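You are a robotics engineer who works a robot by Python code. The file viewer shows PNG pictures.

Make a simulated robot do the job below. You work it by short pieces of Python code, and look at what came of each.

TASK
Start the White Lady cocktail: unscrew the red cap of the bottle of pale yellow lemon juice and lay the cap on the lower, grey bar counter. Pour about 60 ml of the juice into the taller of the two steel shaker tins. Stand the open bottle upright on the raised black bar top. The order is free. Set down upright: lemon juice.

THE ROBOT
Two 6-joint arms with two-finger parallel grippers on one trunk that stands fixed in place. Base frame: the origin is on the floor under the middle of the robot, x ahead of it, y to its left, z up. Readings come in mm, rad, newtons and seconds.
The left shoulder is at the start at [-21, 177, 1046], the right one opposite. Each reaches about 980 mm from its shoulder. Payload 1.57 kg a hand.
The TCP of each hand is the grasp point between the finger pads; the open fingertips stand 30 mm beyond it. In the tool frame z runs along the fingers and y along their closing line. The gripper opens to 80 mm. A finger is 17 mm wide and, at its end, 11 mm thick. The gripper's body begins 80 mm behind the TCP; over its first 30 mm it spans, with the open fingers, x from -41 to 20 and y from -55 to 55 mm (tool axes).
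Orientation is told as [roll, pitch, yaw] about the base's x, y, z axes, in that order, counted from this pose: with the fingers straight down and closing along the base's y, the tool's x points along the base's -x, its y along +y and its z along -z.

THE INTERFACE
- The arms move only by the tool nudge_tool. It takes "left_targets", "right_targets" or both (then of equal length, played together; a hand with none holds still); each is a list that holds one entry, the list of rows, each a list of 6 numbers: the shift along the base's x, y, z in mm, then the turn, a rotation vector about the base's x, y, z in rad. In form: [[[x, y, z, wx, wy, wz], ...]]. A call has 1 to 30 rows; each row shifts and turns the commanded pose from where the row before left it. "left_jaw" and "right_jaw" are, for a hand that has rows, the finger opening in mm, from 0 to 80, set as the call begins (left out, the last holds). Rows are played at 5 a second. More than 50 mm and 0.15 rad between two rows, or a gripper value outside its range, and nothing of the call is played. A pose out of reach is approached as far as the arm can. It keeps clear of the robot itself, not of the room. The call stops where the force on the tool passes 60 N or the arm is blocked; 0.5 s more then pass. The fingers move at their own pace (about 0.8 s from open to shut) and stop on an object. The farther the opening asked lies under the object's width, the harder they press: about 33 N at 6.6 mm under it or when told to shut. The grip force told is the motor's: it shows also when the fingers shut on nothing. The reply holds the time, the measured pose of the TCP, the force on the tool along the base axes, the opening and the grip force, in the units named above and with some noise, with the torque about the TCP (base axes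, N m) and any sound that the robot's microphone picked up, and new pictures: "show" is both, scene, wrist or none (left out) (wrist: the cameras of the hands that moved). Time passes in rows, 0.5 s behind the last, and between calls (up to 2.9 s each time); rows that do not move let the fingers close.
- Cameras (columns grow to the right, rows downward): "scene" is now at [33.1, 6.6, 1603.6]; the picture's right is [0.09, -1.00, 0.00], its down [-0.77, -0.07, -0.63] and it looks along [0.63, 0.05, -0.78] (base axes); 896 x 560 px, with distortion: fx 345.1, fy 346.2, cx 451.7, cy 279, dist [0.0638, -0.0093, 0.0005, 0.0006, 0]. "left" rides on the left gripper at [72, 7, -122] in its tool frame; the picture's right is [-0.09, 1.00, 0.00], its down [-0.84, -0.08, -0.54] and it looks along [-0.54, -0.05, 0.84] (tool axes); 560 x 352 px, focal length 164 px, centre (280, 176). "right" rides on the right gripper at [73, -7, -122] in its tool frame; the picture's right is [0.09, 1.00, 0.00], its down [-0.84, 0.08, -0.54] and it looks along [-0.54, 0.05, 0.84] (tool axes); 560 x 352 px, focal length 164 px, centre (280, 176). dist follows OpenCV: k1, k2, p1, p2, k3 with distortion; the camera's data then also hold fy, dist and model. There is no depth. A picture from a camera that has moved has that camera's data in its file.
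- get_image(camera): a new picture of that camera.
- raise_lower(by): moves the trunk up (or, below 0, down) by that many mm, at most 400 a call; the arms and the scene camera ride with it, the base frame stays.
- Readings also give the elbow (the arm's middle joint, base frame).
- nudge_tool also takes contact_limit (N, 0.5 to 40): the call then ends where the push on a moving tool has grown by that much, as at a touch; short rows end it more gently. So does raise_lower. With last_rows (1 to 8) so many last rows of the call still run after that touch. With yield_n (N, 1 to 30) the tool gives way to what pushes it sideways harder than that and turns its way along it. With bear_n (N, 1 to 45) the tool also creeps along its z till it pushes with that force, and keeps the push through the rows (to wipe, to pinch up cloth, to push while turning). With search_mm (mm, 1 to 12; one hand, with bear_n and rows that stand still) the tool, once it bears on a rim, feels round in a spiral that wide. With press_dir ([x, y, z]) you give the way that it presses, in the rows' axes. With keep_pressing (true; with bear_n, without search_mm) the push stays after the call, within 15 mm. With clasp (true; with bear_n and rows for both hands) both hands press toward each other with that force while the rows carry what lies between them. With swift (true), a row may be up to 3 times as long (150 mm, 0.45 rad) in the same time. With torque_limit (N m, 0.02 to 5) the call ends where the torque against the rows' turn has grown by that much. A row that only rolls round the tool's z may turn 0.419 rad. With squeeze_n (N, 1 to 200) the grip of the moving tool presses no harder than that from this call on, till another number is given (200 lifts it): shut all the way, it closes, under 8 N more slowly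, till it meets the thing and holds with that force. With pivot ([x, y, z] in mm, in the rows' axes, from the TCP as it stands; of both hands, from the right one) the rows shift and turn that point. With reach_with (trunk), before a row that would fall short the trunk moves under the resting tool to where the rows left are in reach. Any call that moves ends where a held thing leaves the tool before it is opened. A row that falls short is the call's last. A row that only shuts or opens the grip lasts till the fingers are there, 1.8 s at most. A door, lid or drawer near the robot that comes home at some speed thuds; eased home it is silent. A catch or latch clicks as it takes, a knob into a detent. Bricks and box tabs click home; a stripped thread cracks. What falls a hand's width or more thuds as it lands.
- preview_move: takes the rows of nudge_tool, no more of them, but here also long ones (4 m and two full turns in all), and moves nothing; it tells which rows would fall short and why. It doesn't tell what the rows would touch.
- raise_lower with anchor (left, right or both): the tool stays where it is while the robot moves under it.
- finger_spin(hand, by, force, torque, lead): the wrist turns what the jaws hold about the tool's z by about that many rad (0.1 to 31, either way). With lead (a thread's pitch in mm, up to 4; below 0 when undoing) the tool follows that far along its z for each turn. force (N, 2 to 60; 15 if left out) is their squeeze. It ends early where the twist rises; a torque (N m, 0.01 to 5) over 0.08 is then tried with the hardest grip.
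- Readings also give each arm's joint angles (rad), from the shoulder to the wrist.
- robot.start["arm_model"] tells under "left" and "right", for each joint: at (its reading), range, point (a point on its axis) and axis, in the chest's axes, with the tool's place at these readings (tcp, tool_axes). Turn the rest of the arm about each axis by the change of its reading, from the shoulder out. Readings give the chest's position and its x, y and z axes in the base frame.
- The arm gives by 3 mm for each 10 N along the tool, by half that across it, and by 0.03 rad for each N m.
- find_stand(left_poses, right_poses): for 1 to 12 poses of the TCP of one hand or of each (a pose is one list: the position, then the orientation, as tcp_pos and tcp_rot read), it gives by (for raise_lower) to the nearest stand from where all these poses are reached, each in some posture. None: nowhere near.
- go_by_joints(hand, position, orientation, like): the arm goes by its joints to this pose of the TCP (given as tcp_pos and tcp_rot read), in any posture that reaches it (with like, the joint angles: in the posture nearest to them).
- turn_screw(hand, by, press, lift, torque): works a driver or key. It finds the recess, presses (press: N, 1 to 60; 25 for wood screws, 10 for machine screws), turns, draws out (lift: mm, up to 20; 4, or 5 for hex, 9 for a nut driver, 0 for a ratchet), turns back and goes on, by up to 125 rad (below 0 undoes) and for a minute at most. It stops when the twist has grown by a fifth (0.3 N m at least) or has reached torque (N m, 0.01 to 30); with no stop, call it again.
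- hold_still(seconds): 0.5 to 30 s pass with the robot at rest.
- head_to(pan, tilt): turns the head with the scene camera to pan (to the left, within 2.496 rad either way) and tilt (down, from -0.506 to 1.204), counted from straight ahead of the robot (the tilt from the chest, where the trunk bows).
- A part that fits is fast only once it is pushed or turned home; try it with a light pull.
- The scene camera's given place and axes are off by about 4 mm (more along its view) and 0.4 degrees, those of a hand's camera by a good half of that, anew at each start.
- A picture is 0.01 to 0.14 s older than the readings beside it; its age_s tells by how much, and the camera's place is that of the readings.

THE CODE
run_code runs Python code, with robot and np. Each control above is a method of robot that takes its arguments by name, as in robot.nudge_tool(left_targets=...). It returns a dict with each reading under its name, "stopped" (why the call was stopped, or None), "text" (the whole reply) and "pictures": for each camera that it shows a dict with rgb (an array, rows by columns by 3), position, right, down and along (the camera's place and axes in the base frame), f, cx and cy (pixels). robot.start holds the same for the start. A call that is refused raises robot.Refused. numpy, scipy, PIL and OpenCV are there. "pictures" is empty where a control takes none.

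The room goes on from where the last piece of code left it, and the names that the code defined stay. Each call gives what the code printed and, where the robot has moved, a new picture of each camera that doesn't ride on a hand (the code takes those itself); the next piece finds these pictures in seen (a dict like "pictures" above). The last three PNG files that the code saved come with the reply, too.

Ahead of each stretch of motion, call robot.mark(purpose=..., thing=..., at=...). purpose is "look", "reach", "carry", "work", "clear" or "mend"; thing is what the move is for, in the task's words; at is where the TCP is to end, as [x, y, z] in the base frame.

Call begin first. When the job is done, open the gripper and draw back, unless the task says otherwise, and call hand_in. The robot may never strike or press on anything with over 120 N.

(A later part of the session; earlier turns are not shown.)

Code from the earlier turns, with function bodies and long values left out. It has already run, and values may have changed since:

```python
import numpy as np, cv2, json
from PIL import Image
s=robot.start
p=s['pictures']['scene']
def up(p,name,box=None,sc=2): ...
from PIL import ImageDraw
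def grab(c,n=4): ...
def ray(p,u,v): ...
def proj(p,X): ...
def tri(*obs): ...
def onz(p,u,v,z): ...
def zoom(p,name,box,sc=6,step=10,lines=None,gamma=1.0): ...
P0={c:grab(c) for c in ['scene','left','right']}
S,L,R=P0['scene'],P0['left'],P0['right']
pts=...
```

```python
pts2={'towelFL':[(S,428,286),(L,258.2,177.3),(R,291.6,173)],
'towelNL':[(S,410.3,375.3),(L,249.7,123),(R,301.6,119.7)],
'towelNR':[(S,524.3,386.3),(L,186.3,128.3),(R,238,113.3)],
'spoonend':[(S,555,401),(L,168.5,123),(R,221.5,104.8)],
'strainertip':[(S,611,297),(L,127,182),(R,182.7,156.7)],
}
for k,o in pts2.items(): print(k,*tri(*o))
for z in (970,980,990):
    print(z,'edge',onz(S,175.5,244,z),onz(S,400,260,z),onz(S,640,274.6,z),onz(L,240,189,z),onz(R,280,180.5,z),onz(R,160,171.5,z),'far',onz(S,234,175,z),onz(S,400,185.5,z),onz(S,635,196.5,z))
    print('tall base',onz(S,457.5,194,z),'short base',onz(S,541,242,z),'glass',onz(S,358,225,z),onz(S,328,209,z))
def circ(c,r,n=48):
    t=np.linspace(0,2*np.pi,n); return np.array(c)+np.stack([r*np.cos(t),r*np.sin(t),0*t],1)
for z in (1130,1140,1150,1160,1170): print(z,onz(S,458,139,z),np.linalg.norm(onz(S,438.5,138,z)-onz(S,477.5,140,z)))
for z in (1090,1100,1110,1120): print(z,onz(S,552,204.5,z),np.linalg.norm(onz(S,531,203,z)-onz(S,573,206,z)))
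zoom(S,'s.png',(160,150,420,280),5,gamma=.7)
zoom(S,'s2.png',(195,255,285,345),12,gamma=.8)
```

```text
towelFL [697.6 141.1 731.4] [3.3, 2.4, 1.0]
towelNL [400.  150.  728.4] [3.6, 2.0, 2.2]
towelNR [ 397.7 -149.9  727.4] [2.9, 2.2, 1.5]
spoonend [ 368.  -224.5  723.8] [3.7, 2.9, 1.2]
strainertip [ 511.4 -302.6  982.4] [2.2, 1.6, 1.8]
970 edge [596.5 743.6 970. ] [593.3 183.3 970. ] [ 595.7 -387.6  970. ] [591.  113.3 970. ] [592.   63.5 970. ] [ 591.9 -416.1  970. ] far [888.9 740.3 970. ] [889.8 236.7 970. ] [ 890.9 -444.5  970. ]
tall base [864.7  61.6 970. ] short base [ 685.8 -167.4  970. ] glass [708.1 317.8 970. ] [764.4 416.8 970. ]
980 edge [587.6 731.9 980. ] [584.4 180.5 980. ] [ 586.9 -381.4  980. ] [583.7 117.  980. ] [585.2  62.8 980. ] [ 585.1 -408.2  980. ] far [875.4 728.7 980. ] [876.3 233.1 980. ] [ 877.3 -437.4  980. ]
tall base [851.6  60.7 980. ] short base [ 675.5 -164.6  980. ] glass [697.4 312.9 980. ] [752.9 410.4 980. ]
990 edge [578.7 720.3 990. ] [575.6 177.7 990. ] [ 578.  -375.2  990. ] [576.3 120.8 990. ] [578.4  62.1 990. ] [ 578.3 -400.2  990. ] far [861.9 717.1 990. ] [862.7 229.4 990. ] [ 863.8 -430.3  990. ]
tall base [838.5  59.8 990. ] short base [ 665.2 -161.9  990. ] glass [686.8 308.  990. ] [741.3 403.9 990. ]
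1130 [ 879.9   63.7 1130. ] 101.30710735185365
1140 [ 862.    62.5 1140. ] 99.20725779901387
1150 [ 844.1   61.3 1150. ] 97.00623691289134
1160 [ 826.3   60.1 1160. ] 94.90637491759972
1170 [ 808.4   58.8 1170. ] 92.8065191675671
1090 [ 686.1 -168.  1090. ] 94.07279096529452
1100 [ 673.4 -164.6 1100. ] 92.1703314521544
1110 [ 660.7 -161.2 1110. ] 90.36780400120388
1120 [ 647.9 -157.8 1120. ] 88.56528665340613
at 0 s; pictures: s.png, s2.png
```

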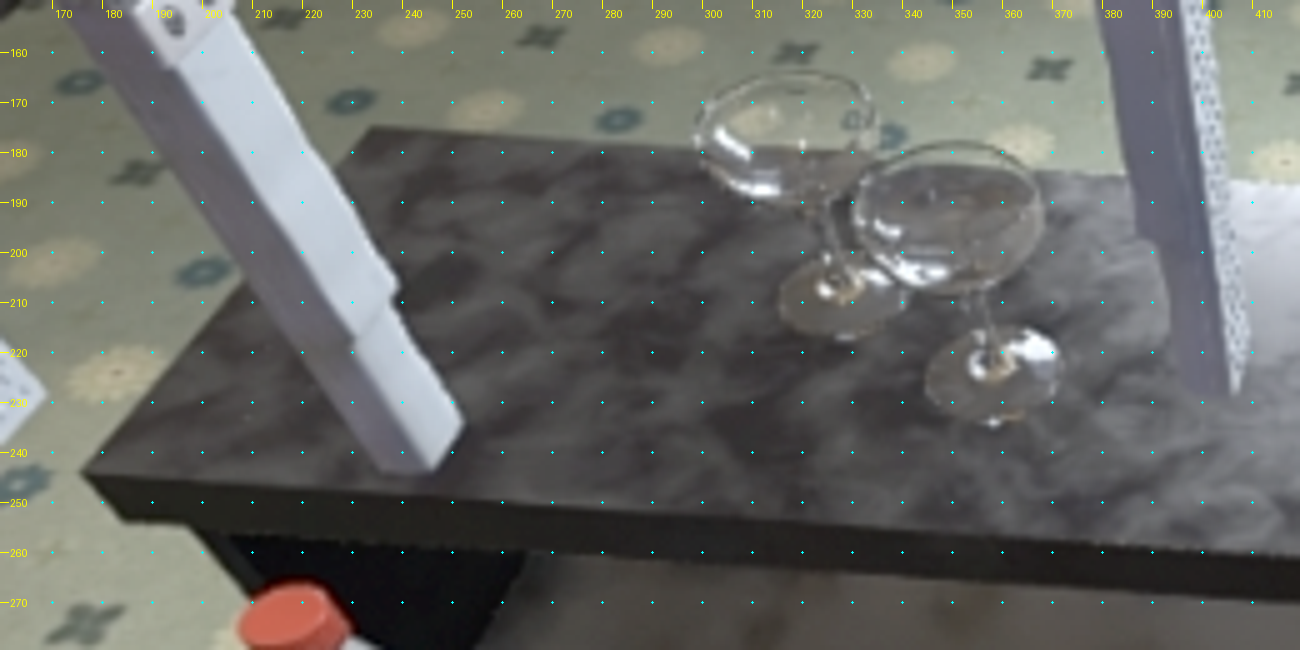

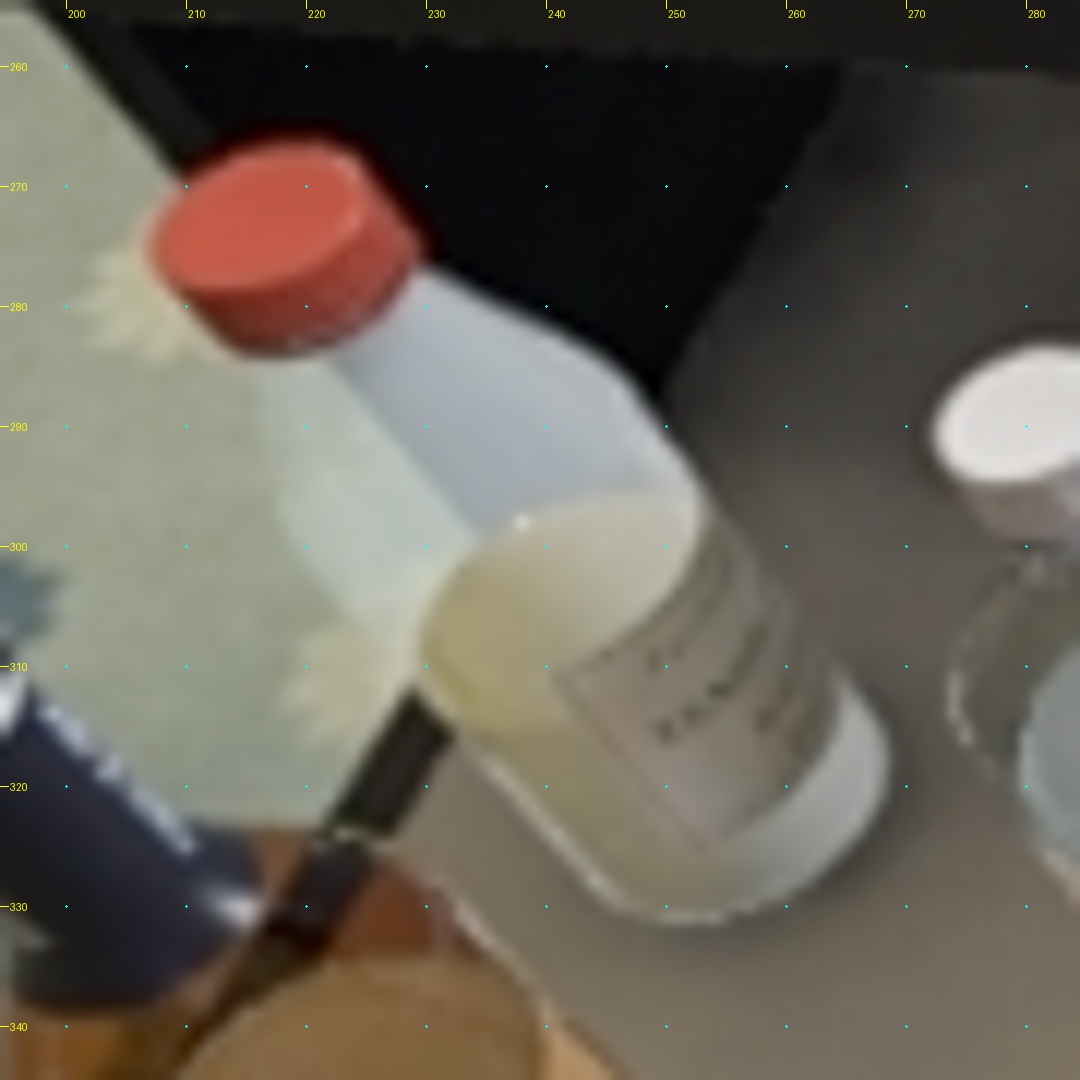

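```python
from scipy.spatial.transform import Rotation as Rot, Slerp, RotationSpline
from scipy.optimize import least_squares
from scipy.interpolate import CubicSpline, PchipInterpolator
c=onz(S,216.2,272.6,953); print(c)
bx,by=c[:2]
lines=[circ([bx,by,953],20),circ([bx,by,933],20.5),circ([bx,by,875],35),circ([bx,by,825],34),circ([bx,by,738],35)]
zoom(S,'s2.png',(195,255,285,345),12,gamma=.8,lines=lines)
zoom(S,'s.png',(420,115,590,265),7,lines=[circ([851,61.5,1146.5],48),circ([851,61.5,984],34),circ([675,-165,1099],46),circ([675,-165,984],34)])
R0=np.diag([-1.,1,-1])
def rpy2R(r): return Rot.from_euler('xyz',r).as_matrix()@R0
def R2rpy(Rm): return Rot.from_matrix(Rm@R0.T).as_euler('xyz')
def Rz(a): return Rot.from_rotvec([0,0,a]).as_matrix()
def Ry(a): return Rot.from_rotvec([0,a,0]).as_matrix()
def Rx(a): return Rot.from_rotvec([a,0,0]).as_matrix()
st=dict(robot.start)
def fk(h,q,state=None):
    state=state or st
    C=np.array(state['chest axes']).T; c0=np.array(state['chest position'])
    sg=1 if h=='left' else -1
    sh=np.array([30,176.6*sg,0]); A=Rz(q[0]*sg)
    el=sh+A@np.array([np.sin(q[1]),0,np.cos(q[1])])*343.2
    w0=el+A@np.array([np.sin(q[3]),0,np.cos(q[3])])*316.8
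    w=w0+A@np.array([100,0,0])
    B=A@Rx(-sg*q[4])@Ry(q[5]-np.pi/2)@Rz(sg*q[6])@R0
    t=w+B[:,2]*220
    return c0+C@t, C@B, [c0+C@x for x in (sh,el,w0,w)]
for h in('left','right'):
    t,B,_=fk(h,st[h+'_joint angles']); print(t,R2rpy(B),st[h+'_tcp_pos'],st[h+'_tcp_rot'])
def ik(h,p,Rm,q0):
    def f(x):
        q=np.insert(x,2,0); t,B,_=fk(h,q)
        return np.r_[t-p,200*Rot.from_matrix(B@Rm.T).as_rotvec()]
    r=least_squares(f,np.delete(np.array(q0,float),2)); return np.insert(r.x,2,0),np.linalg.norm(r.fun)
def side(psi,tilt=0):
    # fingers level along heading psi, camera up; tilt tips the camera side to the left
    return Rz(np.radians(psi))@Rx(-np.radians(tilt))@np.array([[0,0,1],[0,-1,0],[1,0,0]],float).T
print(side(0),np.linalg.det(side(0)))
np.set_printoptions(precision=3,suppress=True,linewidth=160)
q=st['left_joint angles']
for p in [(505,600,1060),(525,620,1020),(525,620,961),(515,608,1060),(500,588,1140),(475,550,1205),(460,450,1235),(480,40,1215),(450,230,760)]:
    q,e=ik('left',np.array(p),rpy2R([0,0,0]),q); print(p,q,round(e,1))
q=[-.7,.3,0,2.5,-1.6,.9,-1.5]
for p,Rm in [((400,30,1100),side(-10)),((490,15,1100),side(-10)),((760,-30,1150),side(-10)),((829,-57,1165),side(-10,78)),((680,0,1095),side(-10))]:
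    q,e=ik('right',np.array(p),Rm,q); print(p,q,round(e,1),np.array(fk('right',q)[2][1:]).round(0).tolist())
```

```text
[529.1 617.3 953. ]
[ 283.84610412  302.09733815 1368.68486049] [ 0.00068424 -0.00075941  0.00141059] [282.5, 302.6, 1369.0] [0.0, 0.0, 0.0]
[ 284.80287342   32.50205153 1405.34712641] [0.00161124 0.00025931 0.00161358] [285.2, 32.7, 1403.7] [0.001, 0.001, 0.002]
[[ 0.  0.  1.]
 [ 0. -1.  0.]
 [ 1.  0.  0.]] 1.0
(505, 600, 1060) [ 0.695  0.796  0.     1.469  0.047  1.515 -0.697] 0.0
(525, 620, 1020) [ 0.696  0.931  0.     1.479  0.047  1.515 -0.698] 0.0
(525, 620, 961) [ 0.692  0.946  0.     1.652  0.047  1.515 -0.694] 0.0
(515, 608, 1060) [ 0.695  0.861  0.     1.415  0.047  1.515 -0.697] 0.0
(500, 588, 1140) [ 0.692  0.815  0.     1.195  0.047  1.515 -0.694] 0.0
(475, 550, 1205) [ 0.675  0.69   0.     1.078  0.046  1.514 -0.676] 0.0
(460, 450, 1235) [ 0.546  0.409  0.     1.153  0.038  1.509 -0.548] 0.0
(480, 40, 1215) [-0.283  0.257  0.     1.272 -0.02   1.501  0.283] 0.0
(450, 230, 760) [ 0.112  0.748  0.     2.672  0.008  1.498 -0.112] 0.0
(400, 30, 1100) [-0.887  0.146  0.     2.592 -1.653  1.064 -1.518] 0.0 [[36.0, -138.0, 1382.0], [120.0, -9.0, 1105.0], [183.0, 68.0, 1100.0]]
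(490, 15, 1100) [-0.671  0.246  0.     2.517 -1.666  0.849 -1.495] 0.0 [[69.0, -124.0, 1372.0], [195.0, -9.0, 1106.0], [273.0, 53.0, 1100.0]]
(760, -30, 1150) [-0.321  0.614  0.     2.011 -1.721  0.501 -1.427] 0.0 [[187.0, -114.0, 1311.0], [449.0, -23.0, 1157.0], [543.0, 8.0, 1150.0]]
(829, -57, 1165) [-0.248  0.759  0.     1.837 -1.744  0.429 -2.762] 0.0 [[226.0, -118.0, 1277.0], [516.0, -43.0, 1172.0], [612.0, -19.0, 1165.0]]
(680, 0, 1095) [-0.421  0.564  0.     2.276 -1.698  0.6   -1.453] 0.0 [[168.0, -101.0, 1322.0], [372.0, -3.0, 1102.0], [463.0, 38.0, 1095.0]]
at 0 s; pictures: s2.png, s.png
```

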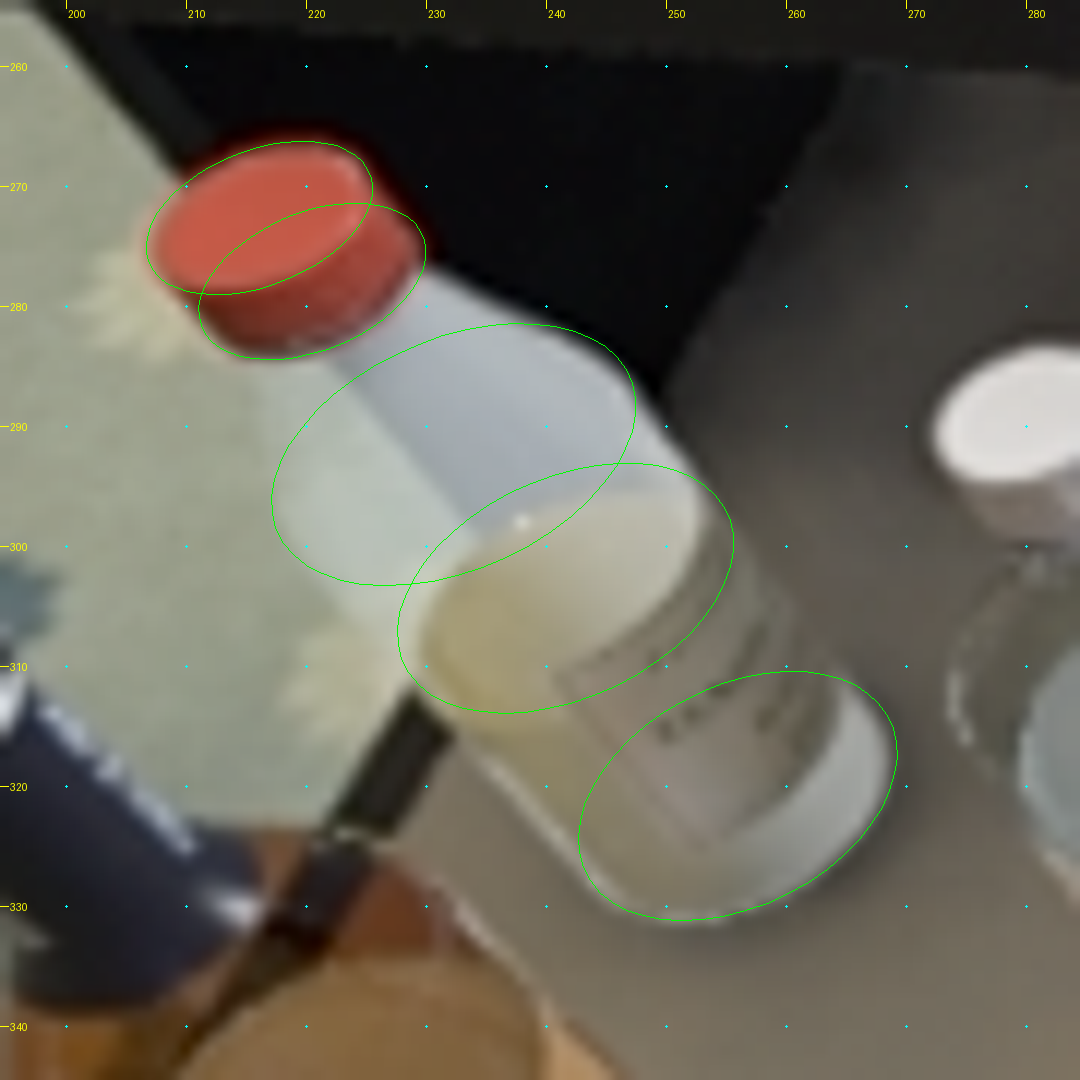

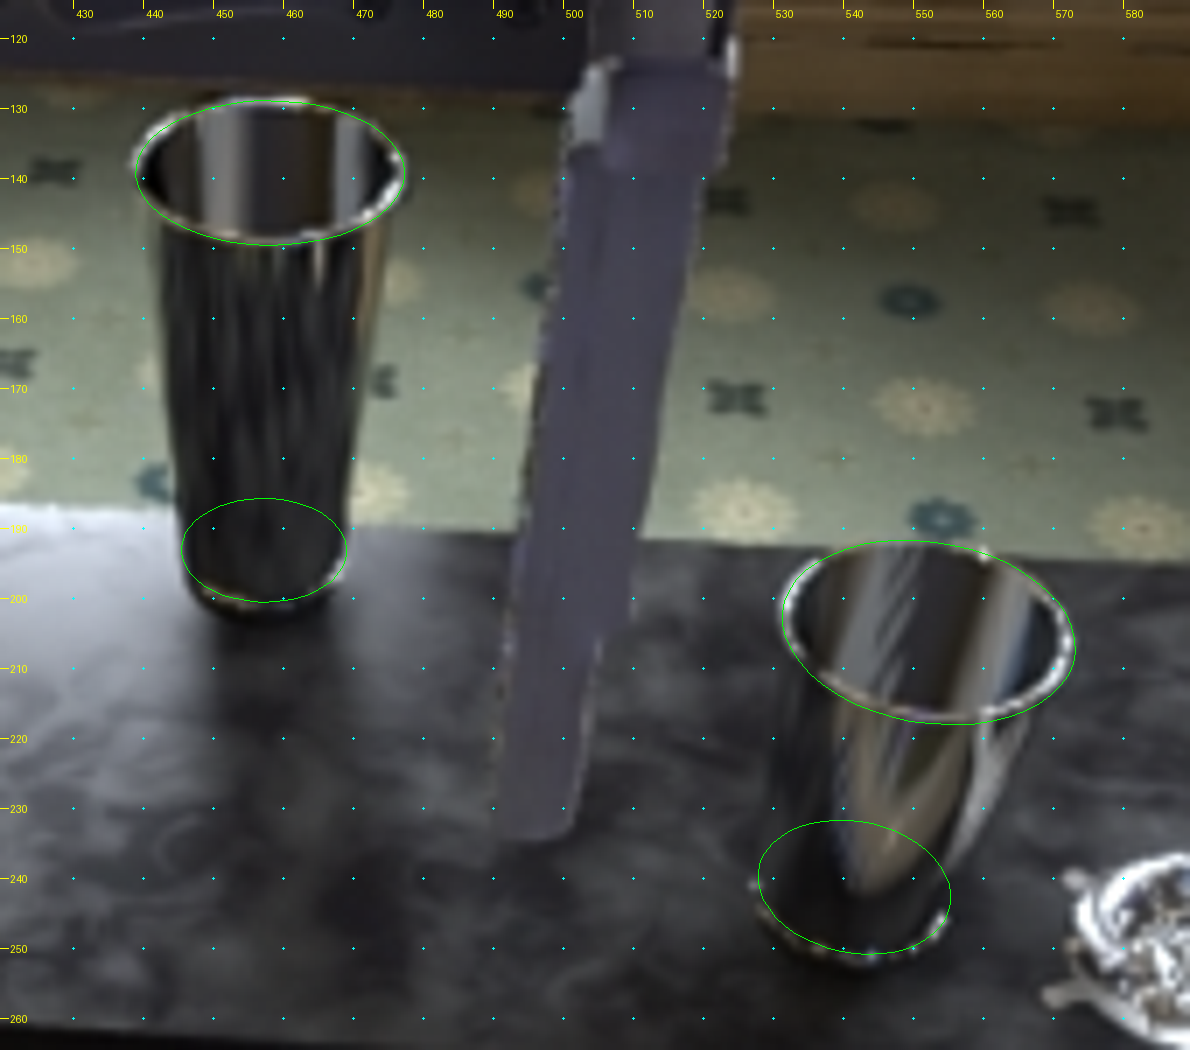

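```python
def pose(h,state=None):
    state=state or st
    return np.array(state[h+'_tcp_pos'],float), rpy2R(state[h+'_tcp_rot'])
cmd={h:pose(h) for h in('left','right')}
def ease(n,a=.25):
    t=(np.arange(n)+.5)/n
    v=np.sin(np.pi/2*np.clip(np.minimum(t,1-t)/a,0,1)); return np.cumsum(v)/v.sum()
def path(h,wps,R1=None,n=15,start=None,a=.3):
    p0,Ra=start or cmd[h]
    P=np.array([p0]+[np.array(w,float) for w in wps]); d=np.r_[0,np.cumsum(np.linalg.norm(np.diff(P,axis=0),axis=1)+1e-6)]
    f=PchipInterpolator(d/d[-1],P); s=ease(n,a)
    w=Rot.from_matrix((Ra if R1 is None else R1)@Ra.T).as_rotvec()
    return [(f(x),Rot.from_rotvec(w*x).as_matrix()@Ra) for x in s]
def rows(h,poses,start=None):
    p,Rm=start or cmd[h]; out=[]
    for p1,R1 in poses:
        out.append([float(x) for x in np.r_[p1-p,Rot.from_matrix(R1@Rm.T).as_rotvec()]]); p,Rm=p1,R1
    return out
def lim(r):
    r=np.array(r); return np.linalg.norm(r[:,:3],axis=1).max().round(1),np.linalg.norm(r[:,3:],axis=1).max().round(3)
def upd(r,show=True):
    st.update({k:v for k,v in r.items() if k!='pictures'})
    if show: print(r['text'])
def go(left=None,right=None,quiet=False,**kw):
    if left: kw['left_targets']=[rows('left',left)]
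    if right: kw['right_targets']=[rows('right',right)]
    r=robot.nudge_tool(**kw); upd(r,not quiet)
    for h,ps in(('left',left),('right',right)):
        if ps:
            cmd[h]=pose(h) if r['stopped'] else ps[-1]
            p,Rm=pose(h)
            if not quiet: print(h,'err',p-ps[-1][0],Rot.from_matrix(Rm@ps[-1][1].T).as_rotvec())
    return r
def prev(left=None,right=None):
    kw={}
    if left: kw['left_targets']=[rows('left',left)]; print('L',lim(kw['left_targets'][0]))
    if right: kw['right_targets']=[rows('right',right)]; print('R',lim(kw['right_targets'][0]))
    r=robot.preview_move(**kw); print(r['text']); return r
N=28
RL=rpy2R([0,0,0])
pl=path('left',[(480,560,1140),(525,618,1015)],RL,N)
qa=np.array(st['right_joint angles']); pr_end=np.array([410.,10,1100])
qb,_=ik('right',pr_end,side(-10),[-.887,.146,0,2.592,-1.653,1.064,-1.518])
pr=[]
for s_ in ease(N,.2):
    t,B,_=fk('right',qa+(qb-qa)*s_)
    pr.append((cmd['right'][0]*(1-s_)+pr_end*s_+np.array([35,0,0])*np.sin(np.pi*s_),B))
q=qa
for p,B in pr[::3]:
    q,e=ik('right',p,B,q); print(p,q,round(e,1))
_=prev(pl,pr)
```

```text
[ 286.57    32.568 1401.928] [-0.675  0.153  0.     0.619 -0.054  1.51   0.661] 0.0
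[ 304.935   30.781 1378.028] [-0.714  0.064  0.     0.766 -0.183  1.475  0.516] 0.0
[ 332.389   27.983 1340.597] [-0.768 -0.037  0.     0.971 -0.388  1.43   0.279] 0.0
[ 357.054   25.141 1302.563] [-0.814 -0.114  0.     1.175 -0.597  1.393  0.023] 0.0
[ 377.09    22.298 1264.528] [-0.85  -0.17   0.     1.385 -0.803  1.355 -0.249] 0.0
[ 391.823   19.455 1226.494] [-0.874 -0.2    0.     1.608 -1.005  1.309 -0.537] 0.0
[ 401.39    16.612 1188.459] [-0.883 -0.19   0.     1.853 -1.202  1.246 -0.834] 0.0
[ 406.719   13.769 1150.424] [-0.874 -0.121  0.     2.136 -1.395  1.16  -1.134] 0.0
[ 409.238   11.131 1115.13 ] [-0.842  0.028  0.     2.446 -1.576  1.052 -1.403] 0.0
[ 410.   10. 1100.] [-0.821  0.123  0.     2.594 -1.656  0.998 -1.512] 0.0
L (np.float64(25.6), np.float64(0.0))
R (np.float64(15.8), np.float64(0.14))
every row is in reach
at 0 s; pictures: scene
```

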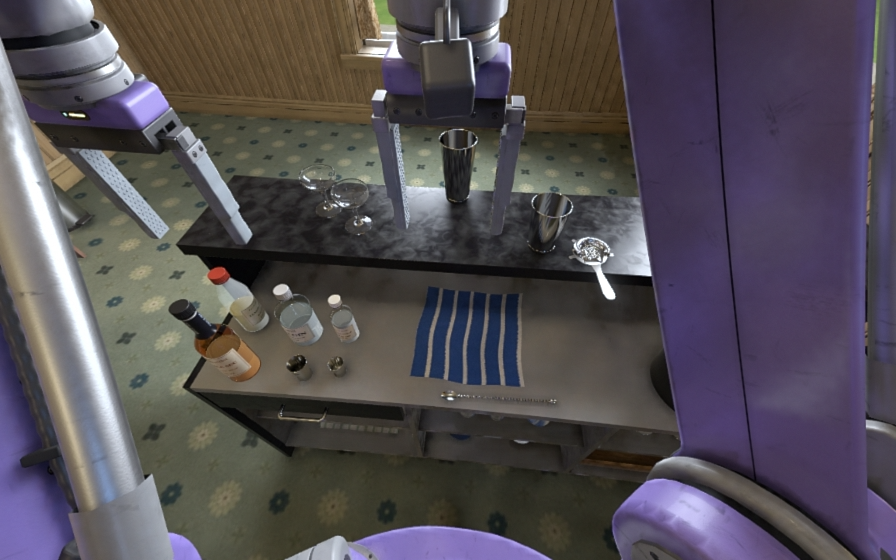

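```python
A=lambda *x: np.array(x,float)
lw=[(A(525,618,1015),RL),(A(526,619,961),RL),(A(520,613,1030),RL),(A(510,600,1100),RL),(A(497,583,1160),RL),(A(475,550,1215),RL),(A(462,450,1245),RL),(A(480,200,1230),RL),(A(500,-6,1215),RL),(A(500,-6,1250),RL),(A(470,230,1100),RL),(A(450,230,755),RL)]
rw=pr[3::4]
rw_full=rw+[pr[-1]]*8+[(A(500,-6,1100),side(-10)),(A(760,-30,1150),side(-10)),(A(829,-57,1165),side(-10,82)),(A(680,0,1095),side(-10))]
lw_full=pl[3::4]+lw[1:]+[lw[-1]]
print(len(rw_full),len(lw_full))
_=prev(lw_full,rw_full)
```

```text
19 19
L (np.float64(345.6), np.float64(0.0))
R (np.float64(265.8), np.float64(1.431))
every row is in reach
at 0 s; pictures: scene
```

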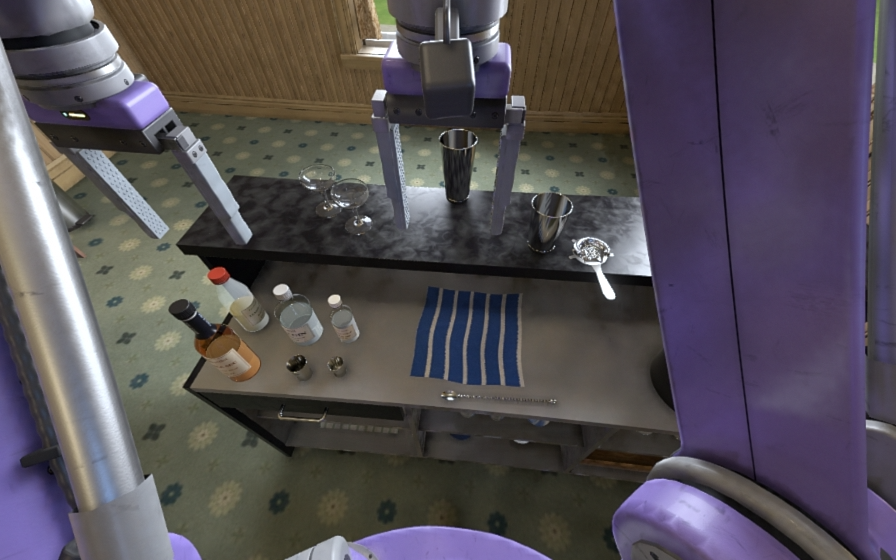

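```python
robot.mark(purpose='reach',thing='bottle of lemon juice (by its red cap)',at=[526,619,962])
r=go(pl,pr,left_jaw=62,right_jaw=80)
P1={c:grab(c) for c in ['scene','left','right']}
up(P1['left'],'l.png',sc=2.5); up(P1['right'],'r.png',sc=2.5)
```

```text
time_s: 6.1
left_tcp_pos: [527.1, 616.3, 1014.5]
left_tcp_rot: [0.0, 0.0, 0.0]
left_force: [-0.1, -0.8, -0.3]
left_wrist_torque: [-0.01, 0.0, -0.04]
left_opening: 62.0
left_grip_force: 0.0
left_joint angles: [0.691, 0.93, 0.0, 1.499, 0.047, 1.515, -0.693]
left_elbow: [205.4, 353.6, 1237.7]
right_tcp_pos: [408.8, 11.4, 1101.6]
right_tcp_rot: [-1.117, 1.565, 1.851]
right_force: [0.1, 0.1, 0.0]
right_wrist_torque: [0.0, 0.01, 0.03]
right_opening: 80.1
right_grip_force: 0.1
right_joint angles: [-0.824, 0.117, 0.0, 2.588, -1.653, 1.0, -1.51]
right_elbow: [26.7, -145.3, 1384.3]
left joints allow a turn about the tool's z of: [2.269, -3.665]
right joints allow a turn about the tool's z of: [4.363, -1.396]
trunk travel left (down, up): [-325.0, 3.0]
chest position: [-50.1, 0.1, 1047.5]
chest axes: [[0.9973, 0.0, -0.0728], [0.0, 1.0, 0.0], [0.0728, 0.0, 0.9973]]
head pan, tilt: [0.086, 0.89]
left err [ 2.1 -1.7 -0.5] [0. 0. 0.]
right err [-1.2  1.4  1.6] [0.006 0.002 0.001]
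at 6 s; pictures: scene, l.png, r.png
```

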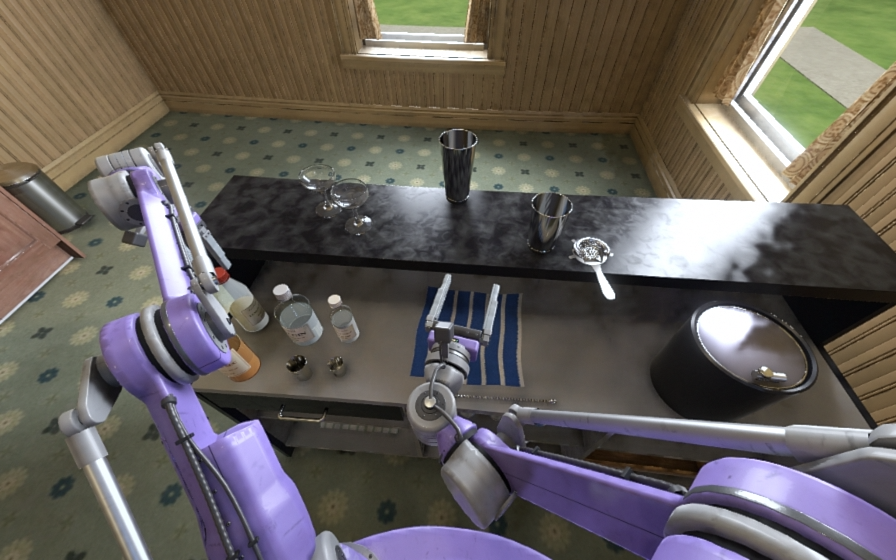

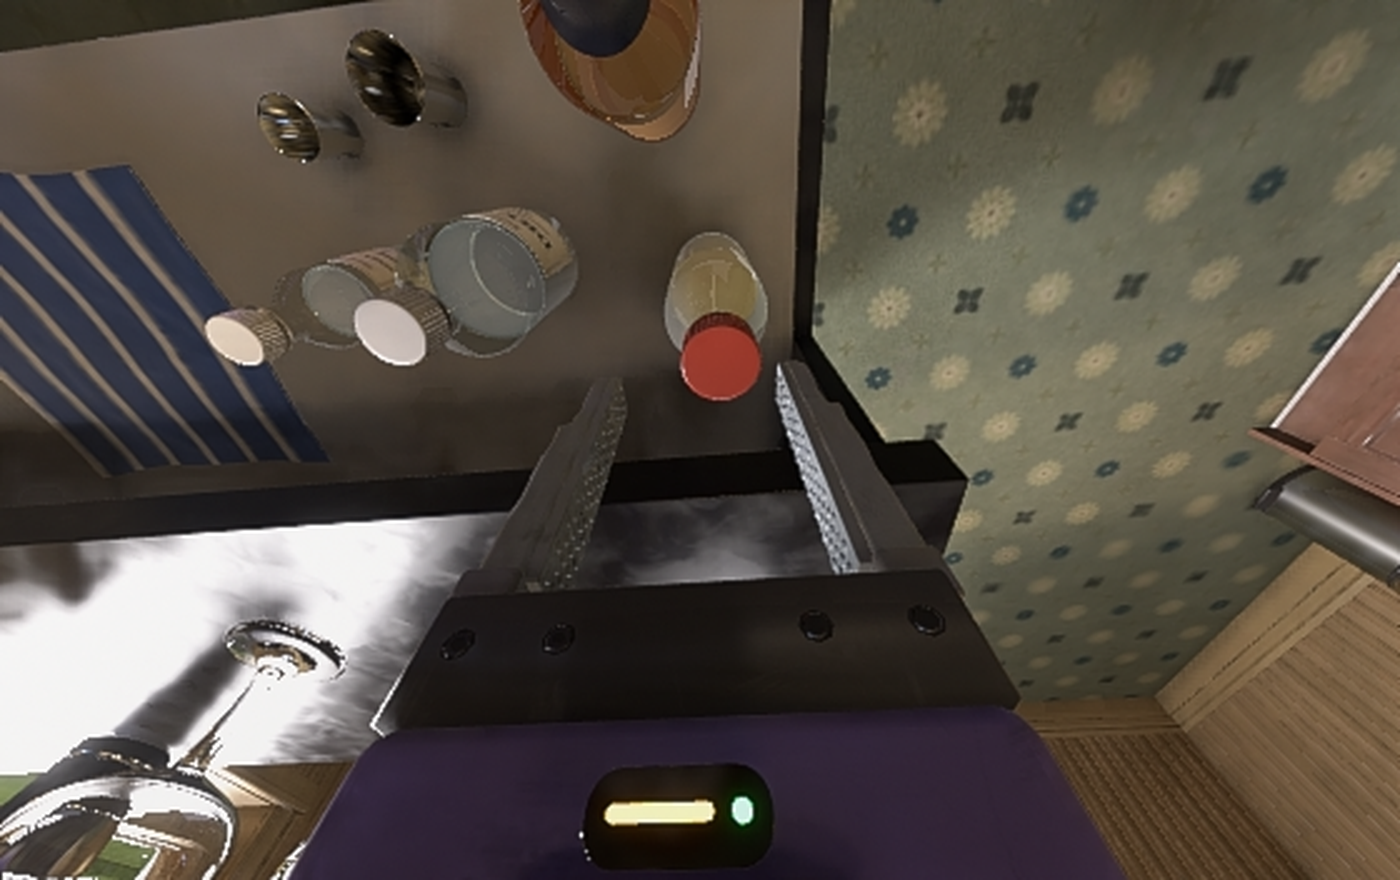

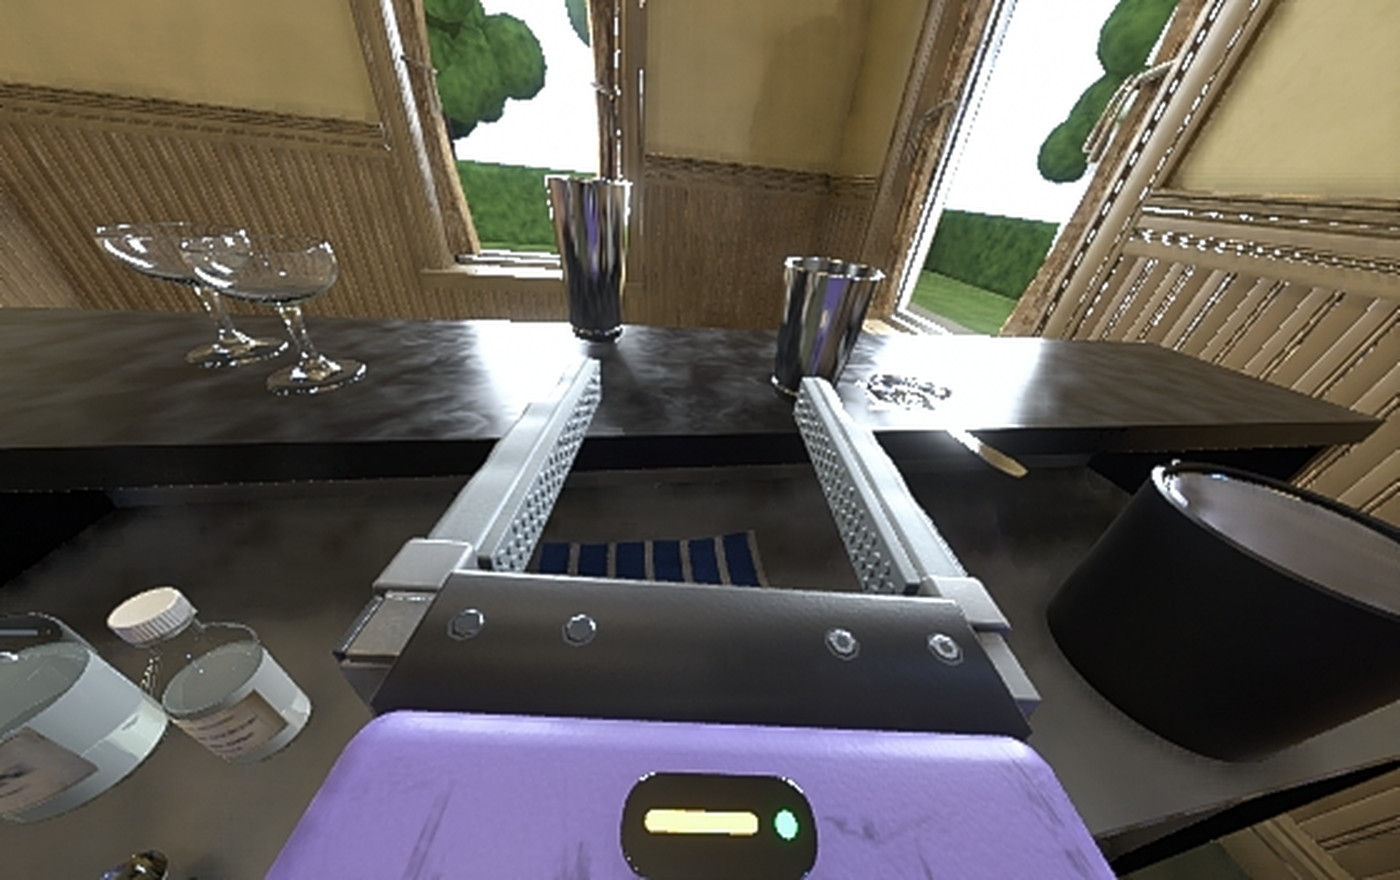

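```python
S1,L1,R1_=P1['scene'],P1['left'],P1['right']
zoom(L1,'l.png',(250,80,400,205),9)
zoom(L1,'l2.png',(30,0,240,200),6)
zoom(R1_,'r.png',(205,60,425,200),6)
```

```text
at 6 s; pictures: l.png, l2.png, r.png
```

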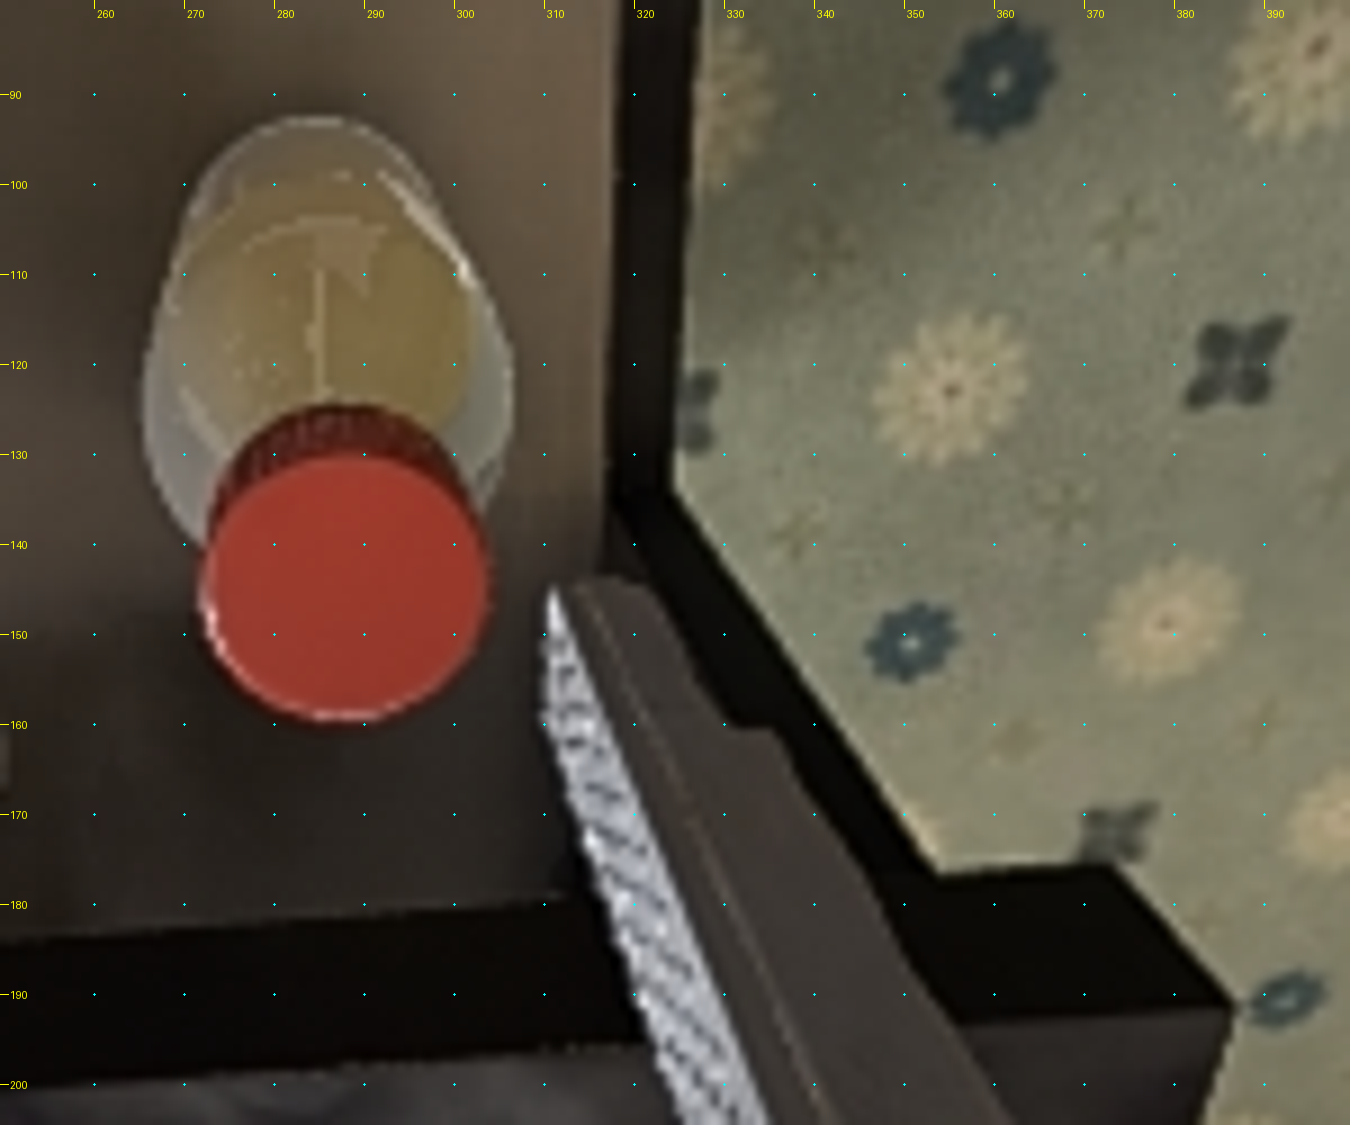

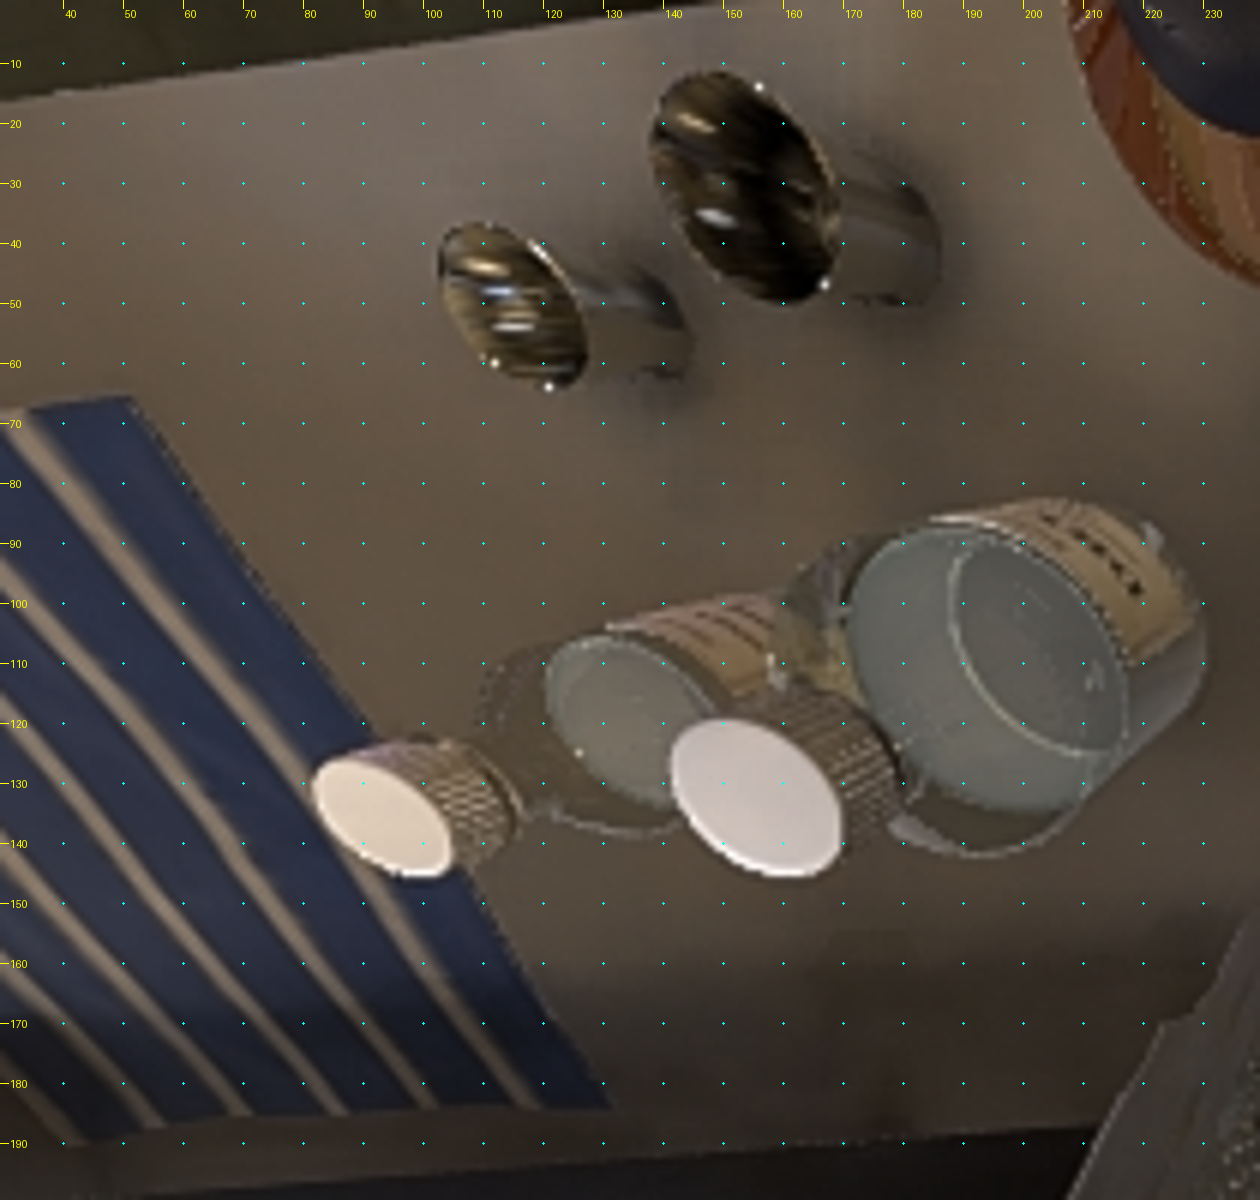

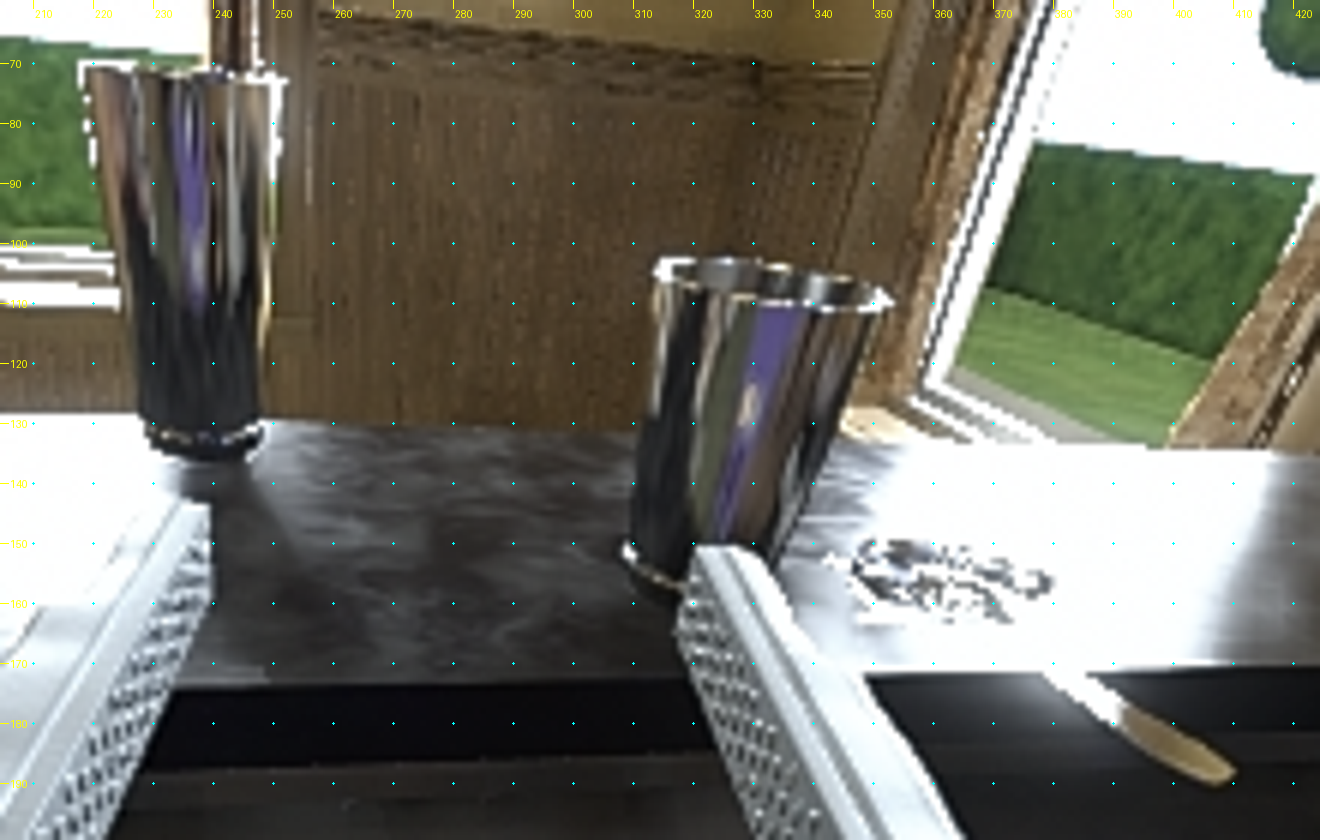

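```python
zoom(R1_,'r.png',(440,125,560,200),10,gamma=.7)
zoom(R1_,'r2.png',(30,200,320,280),5,gamma=.7)
zoom(R,'r3.png',(0,60,100,230),7,gamma=.7)
```

```text
at 6 s; pictures: r.png, r2.png, r3.png
```

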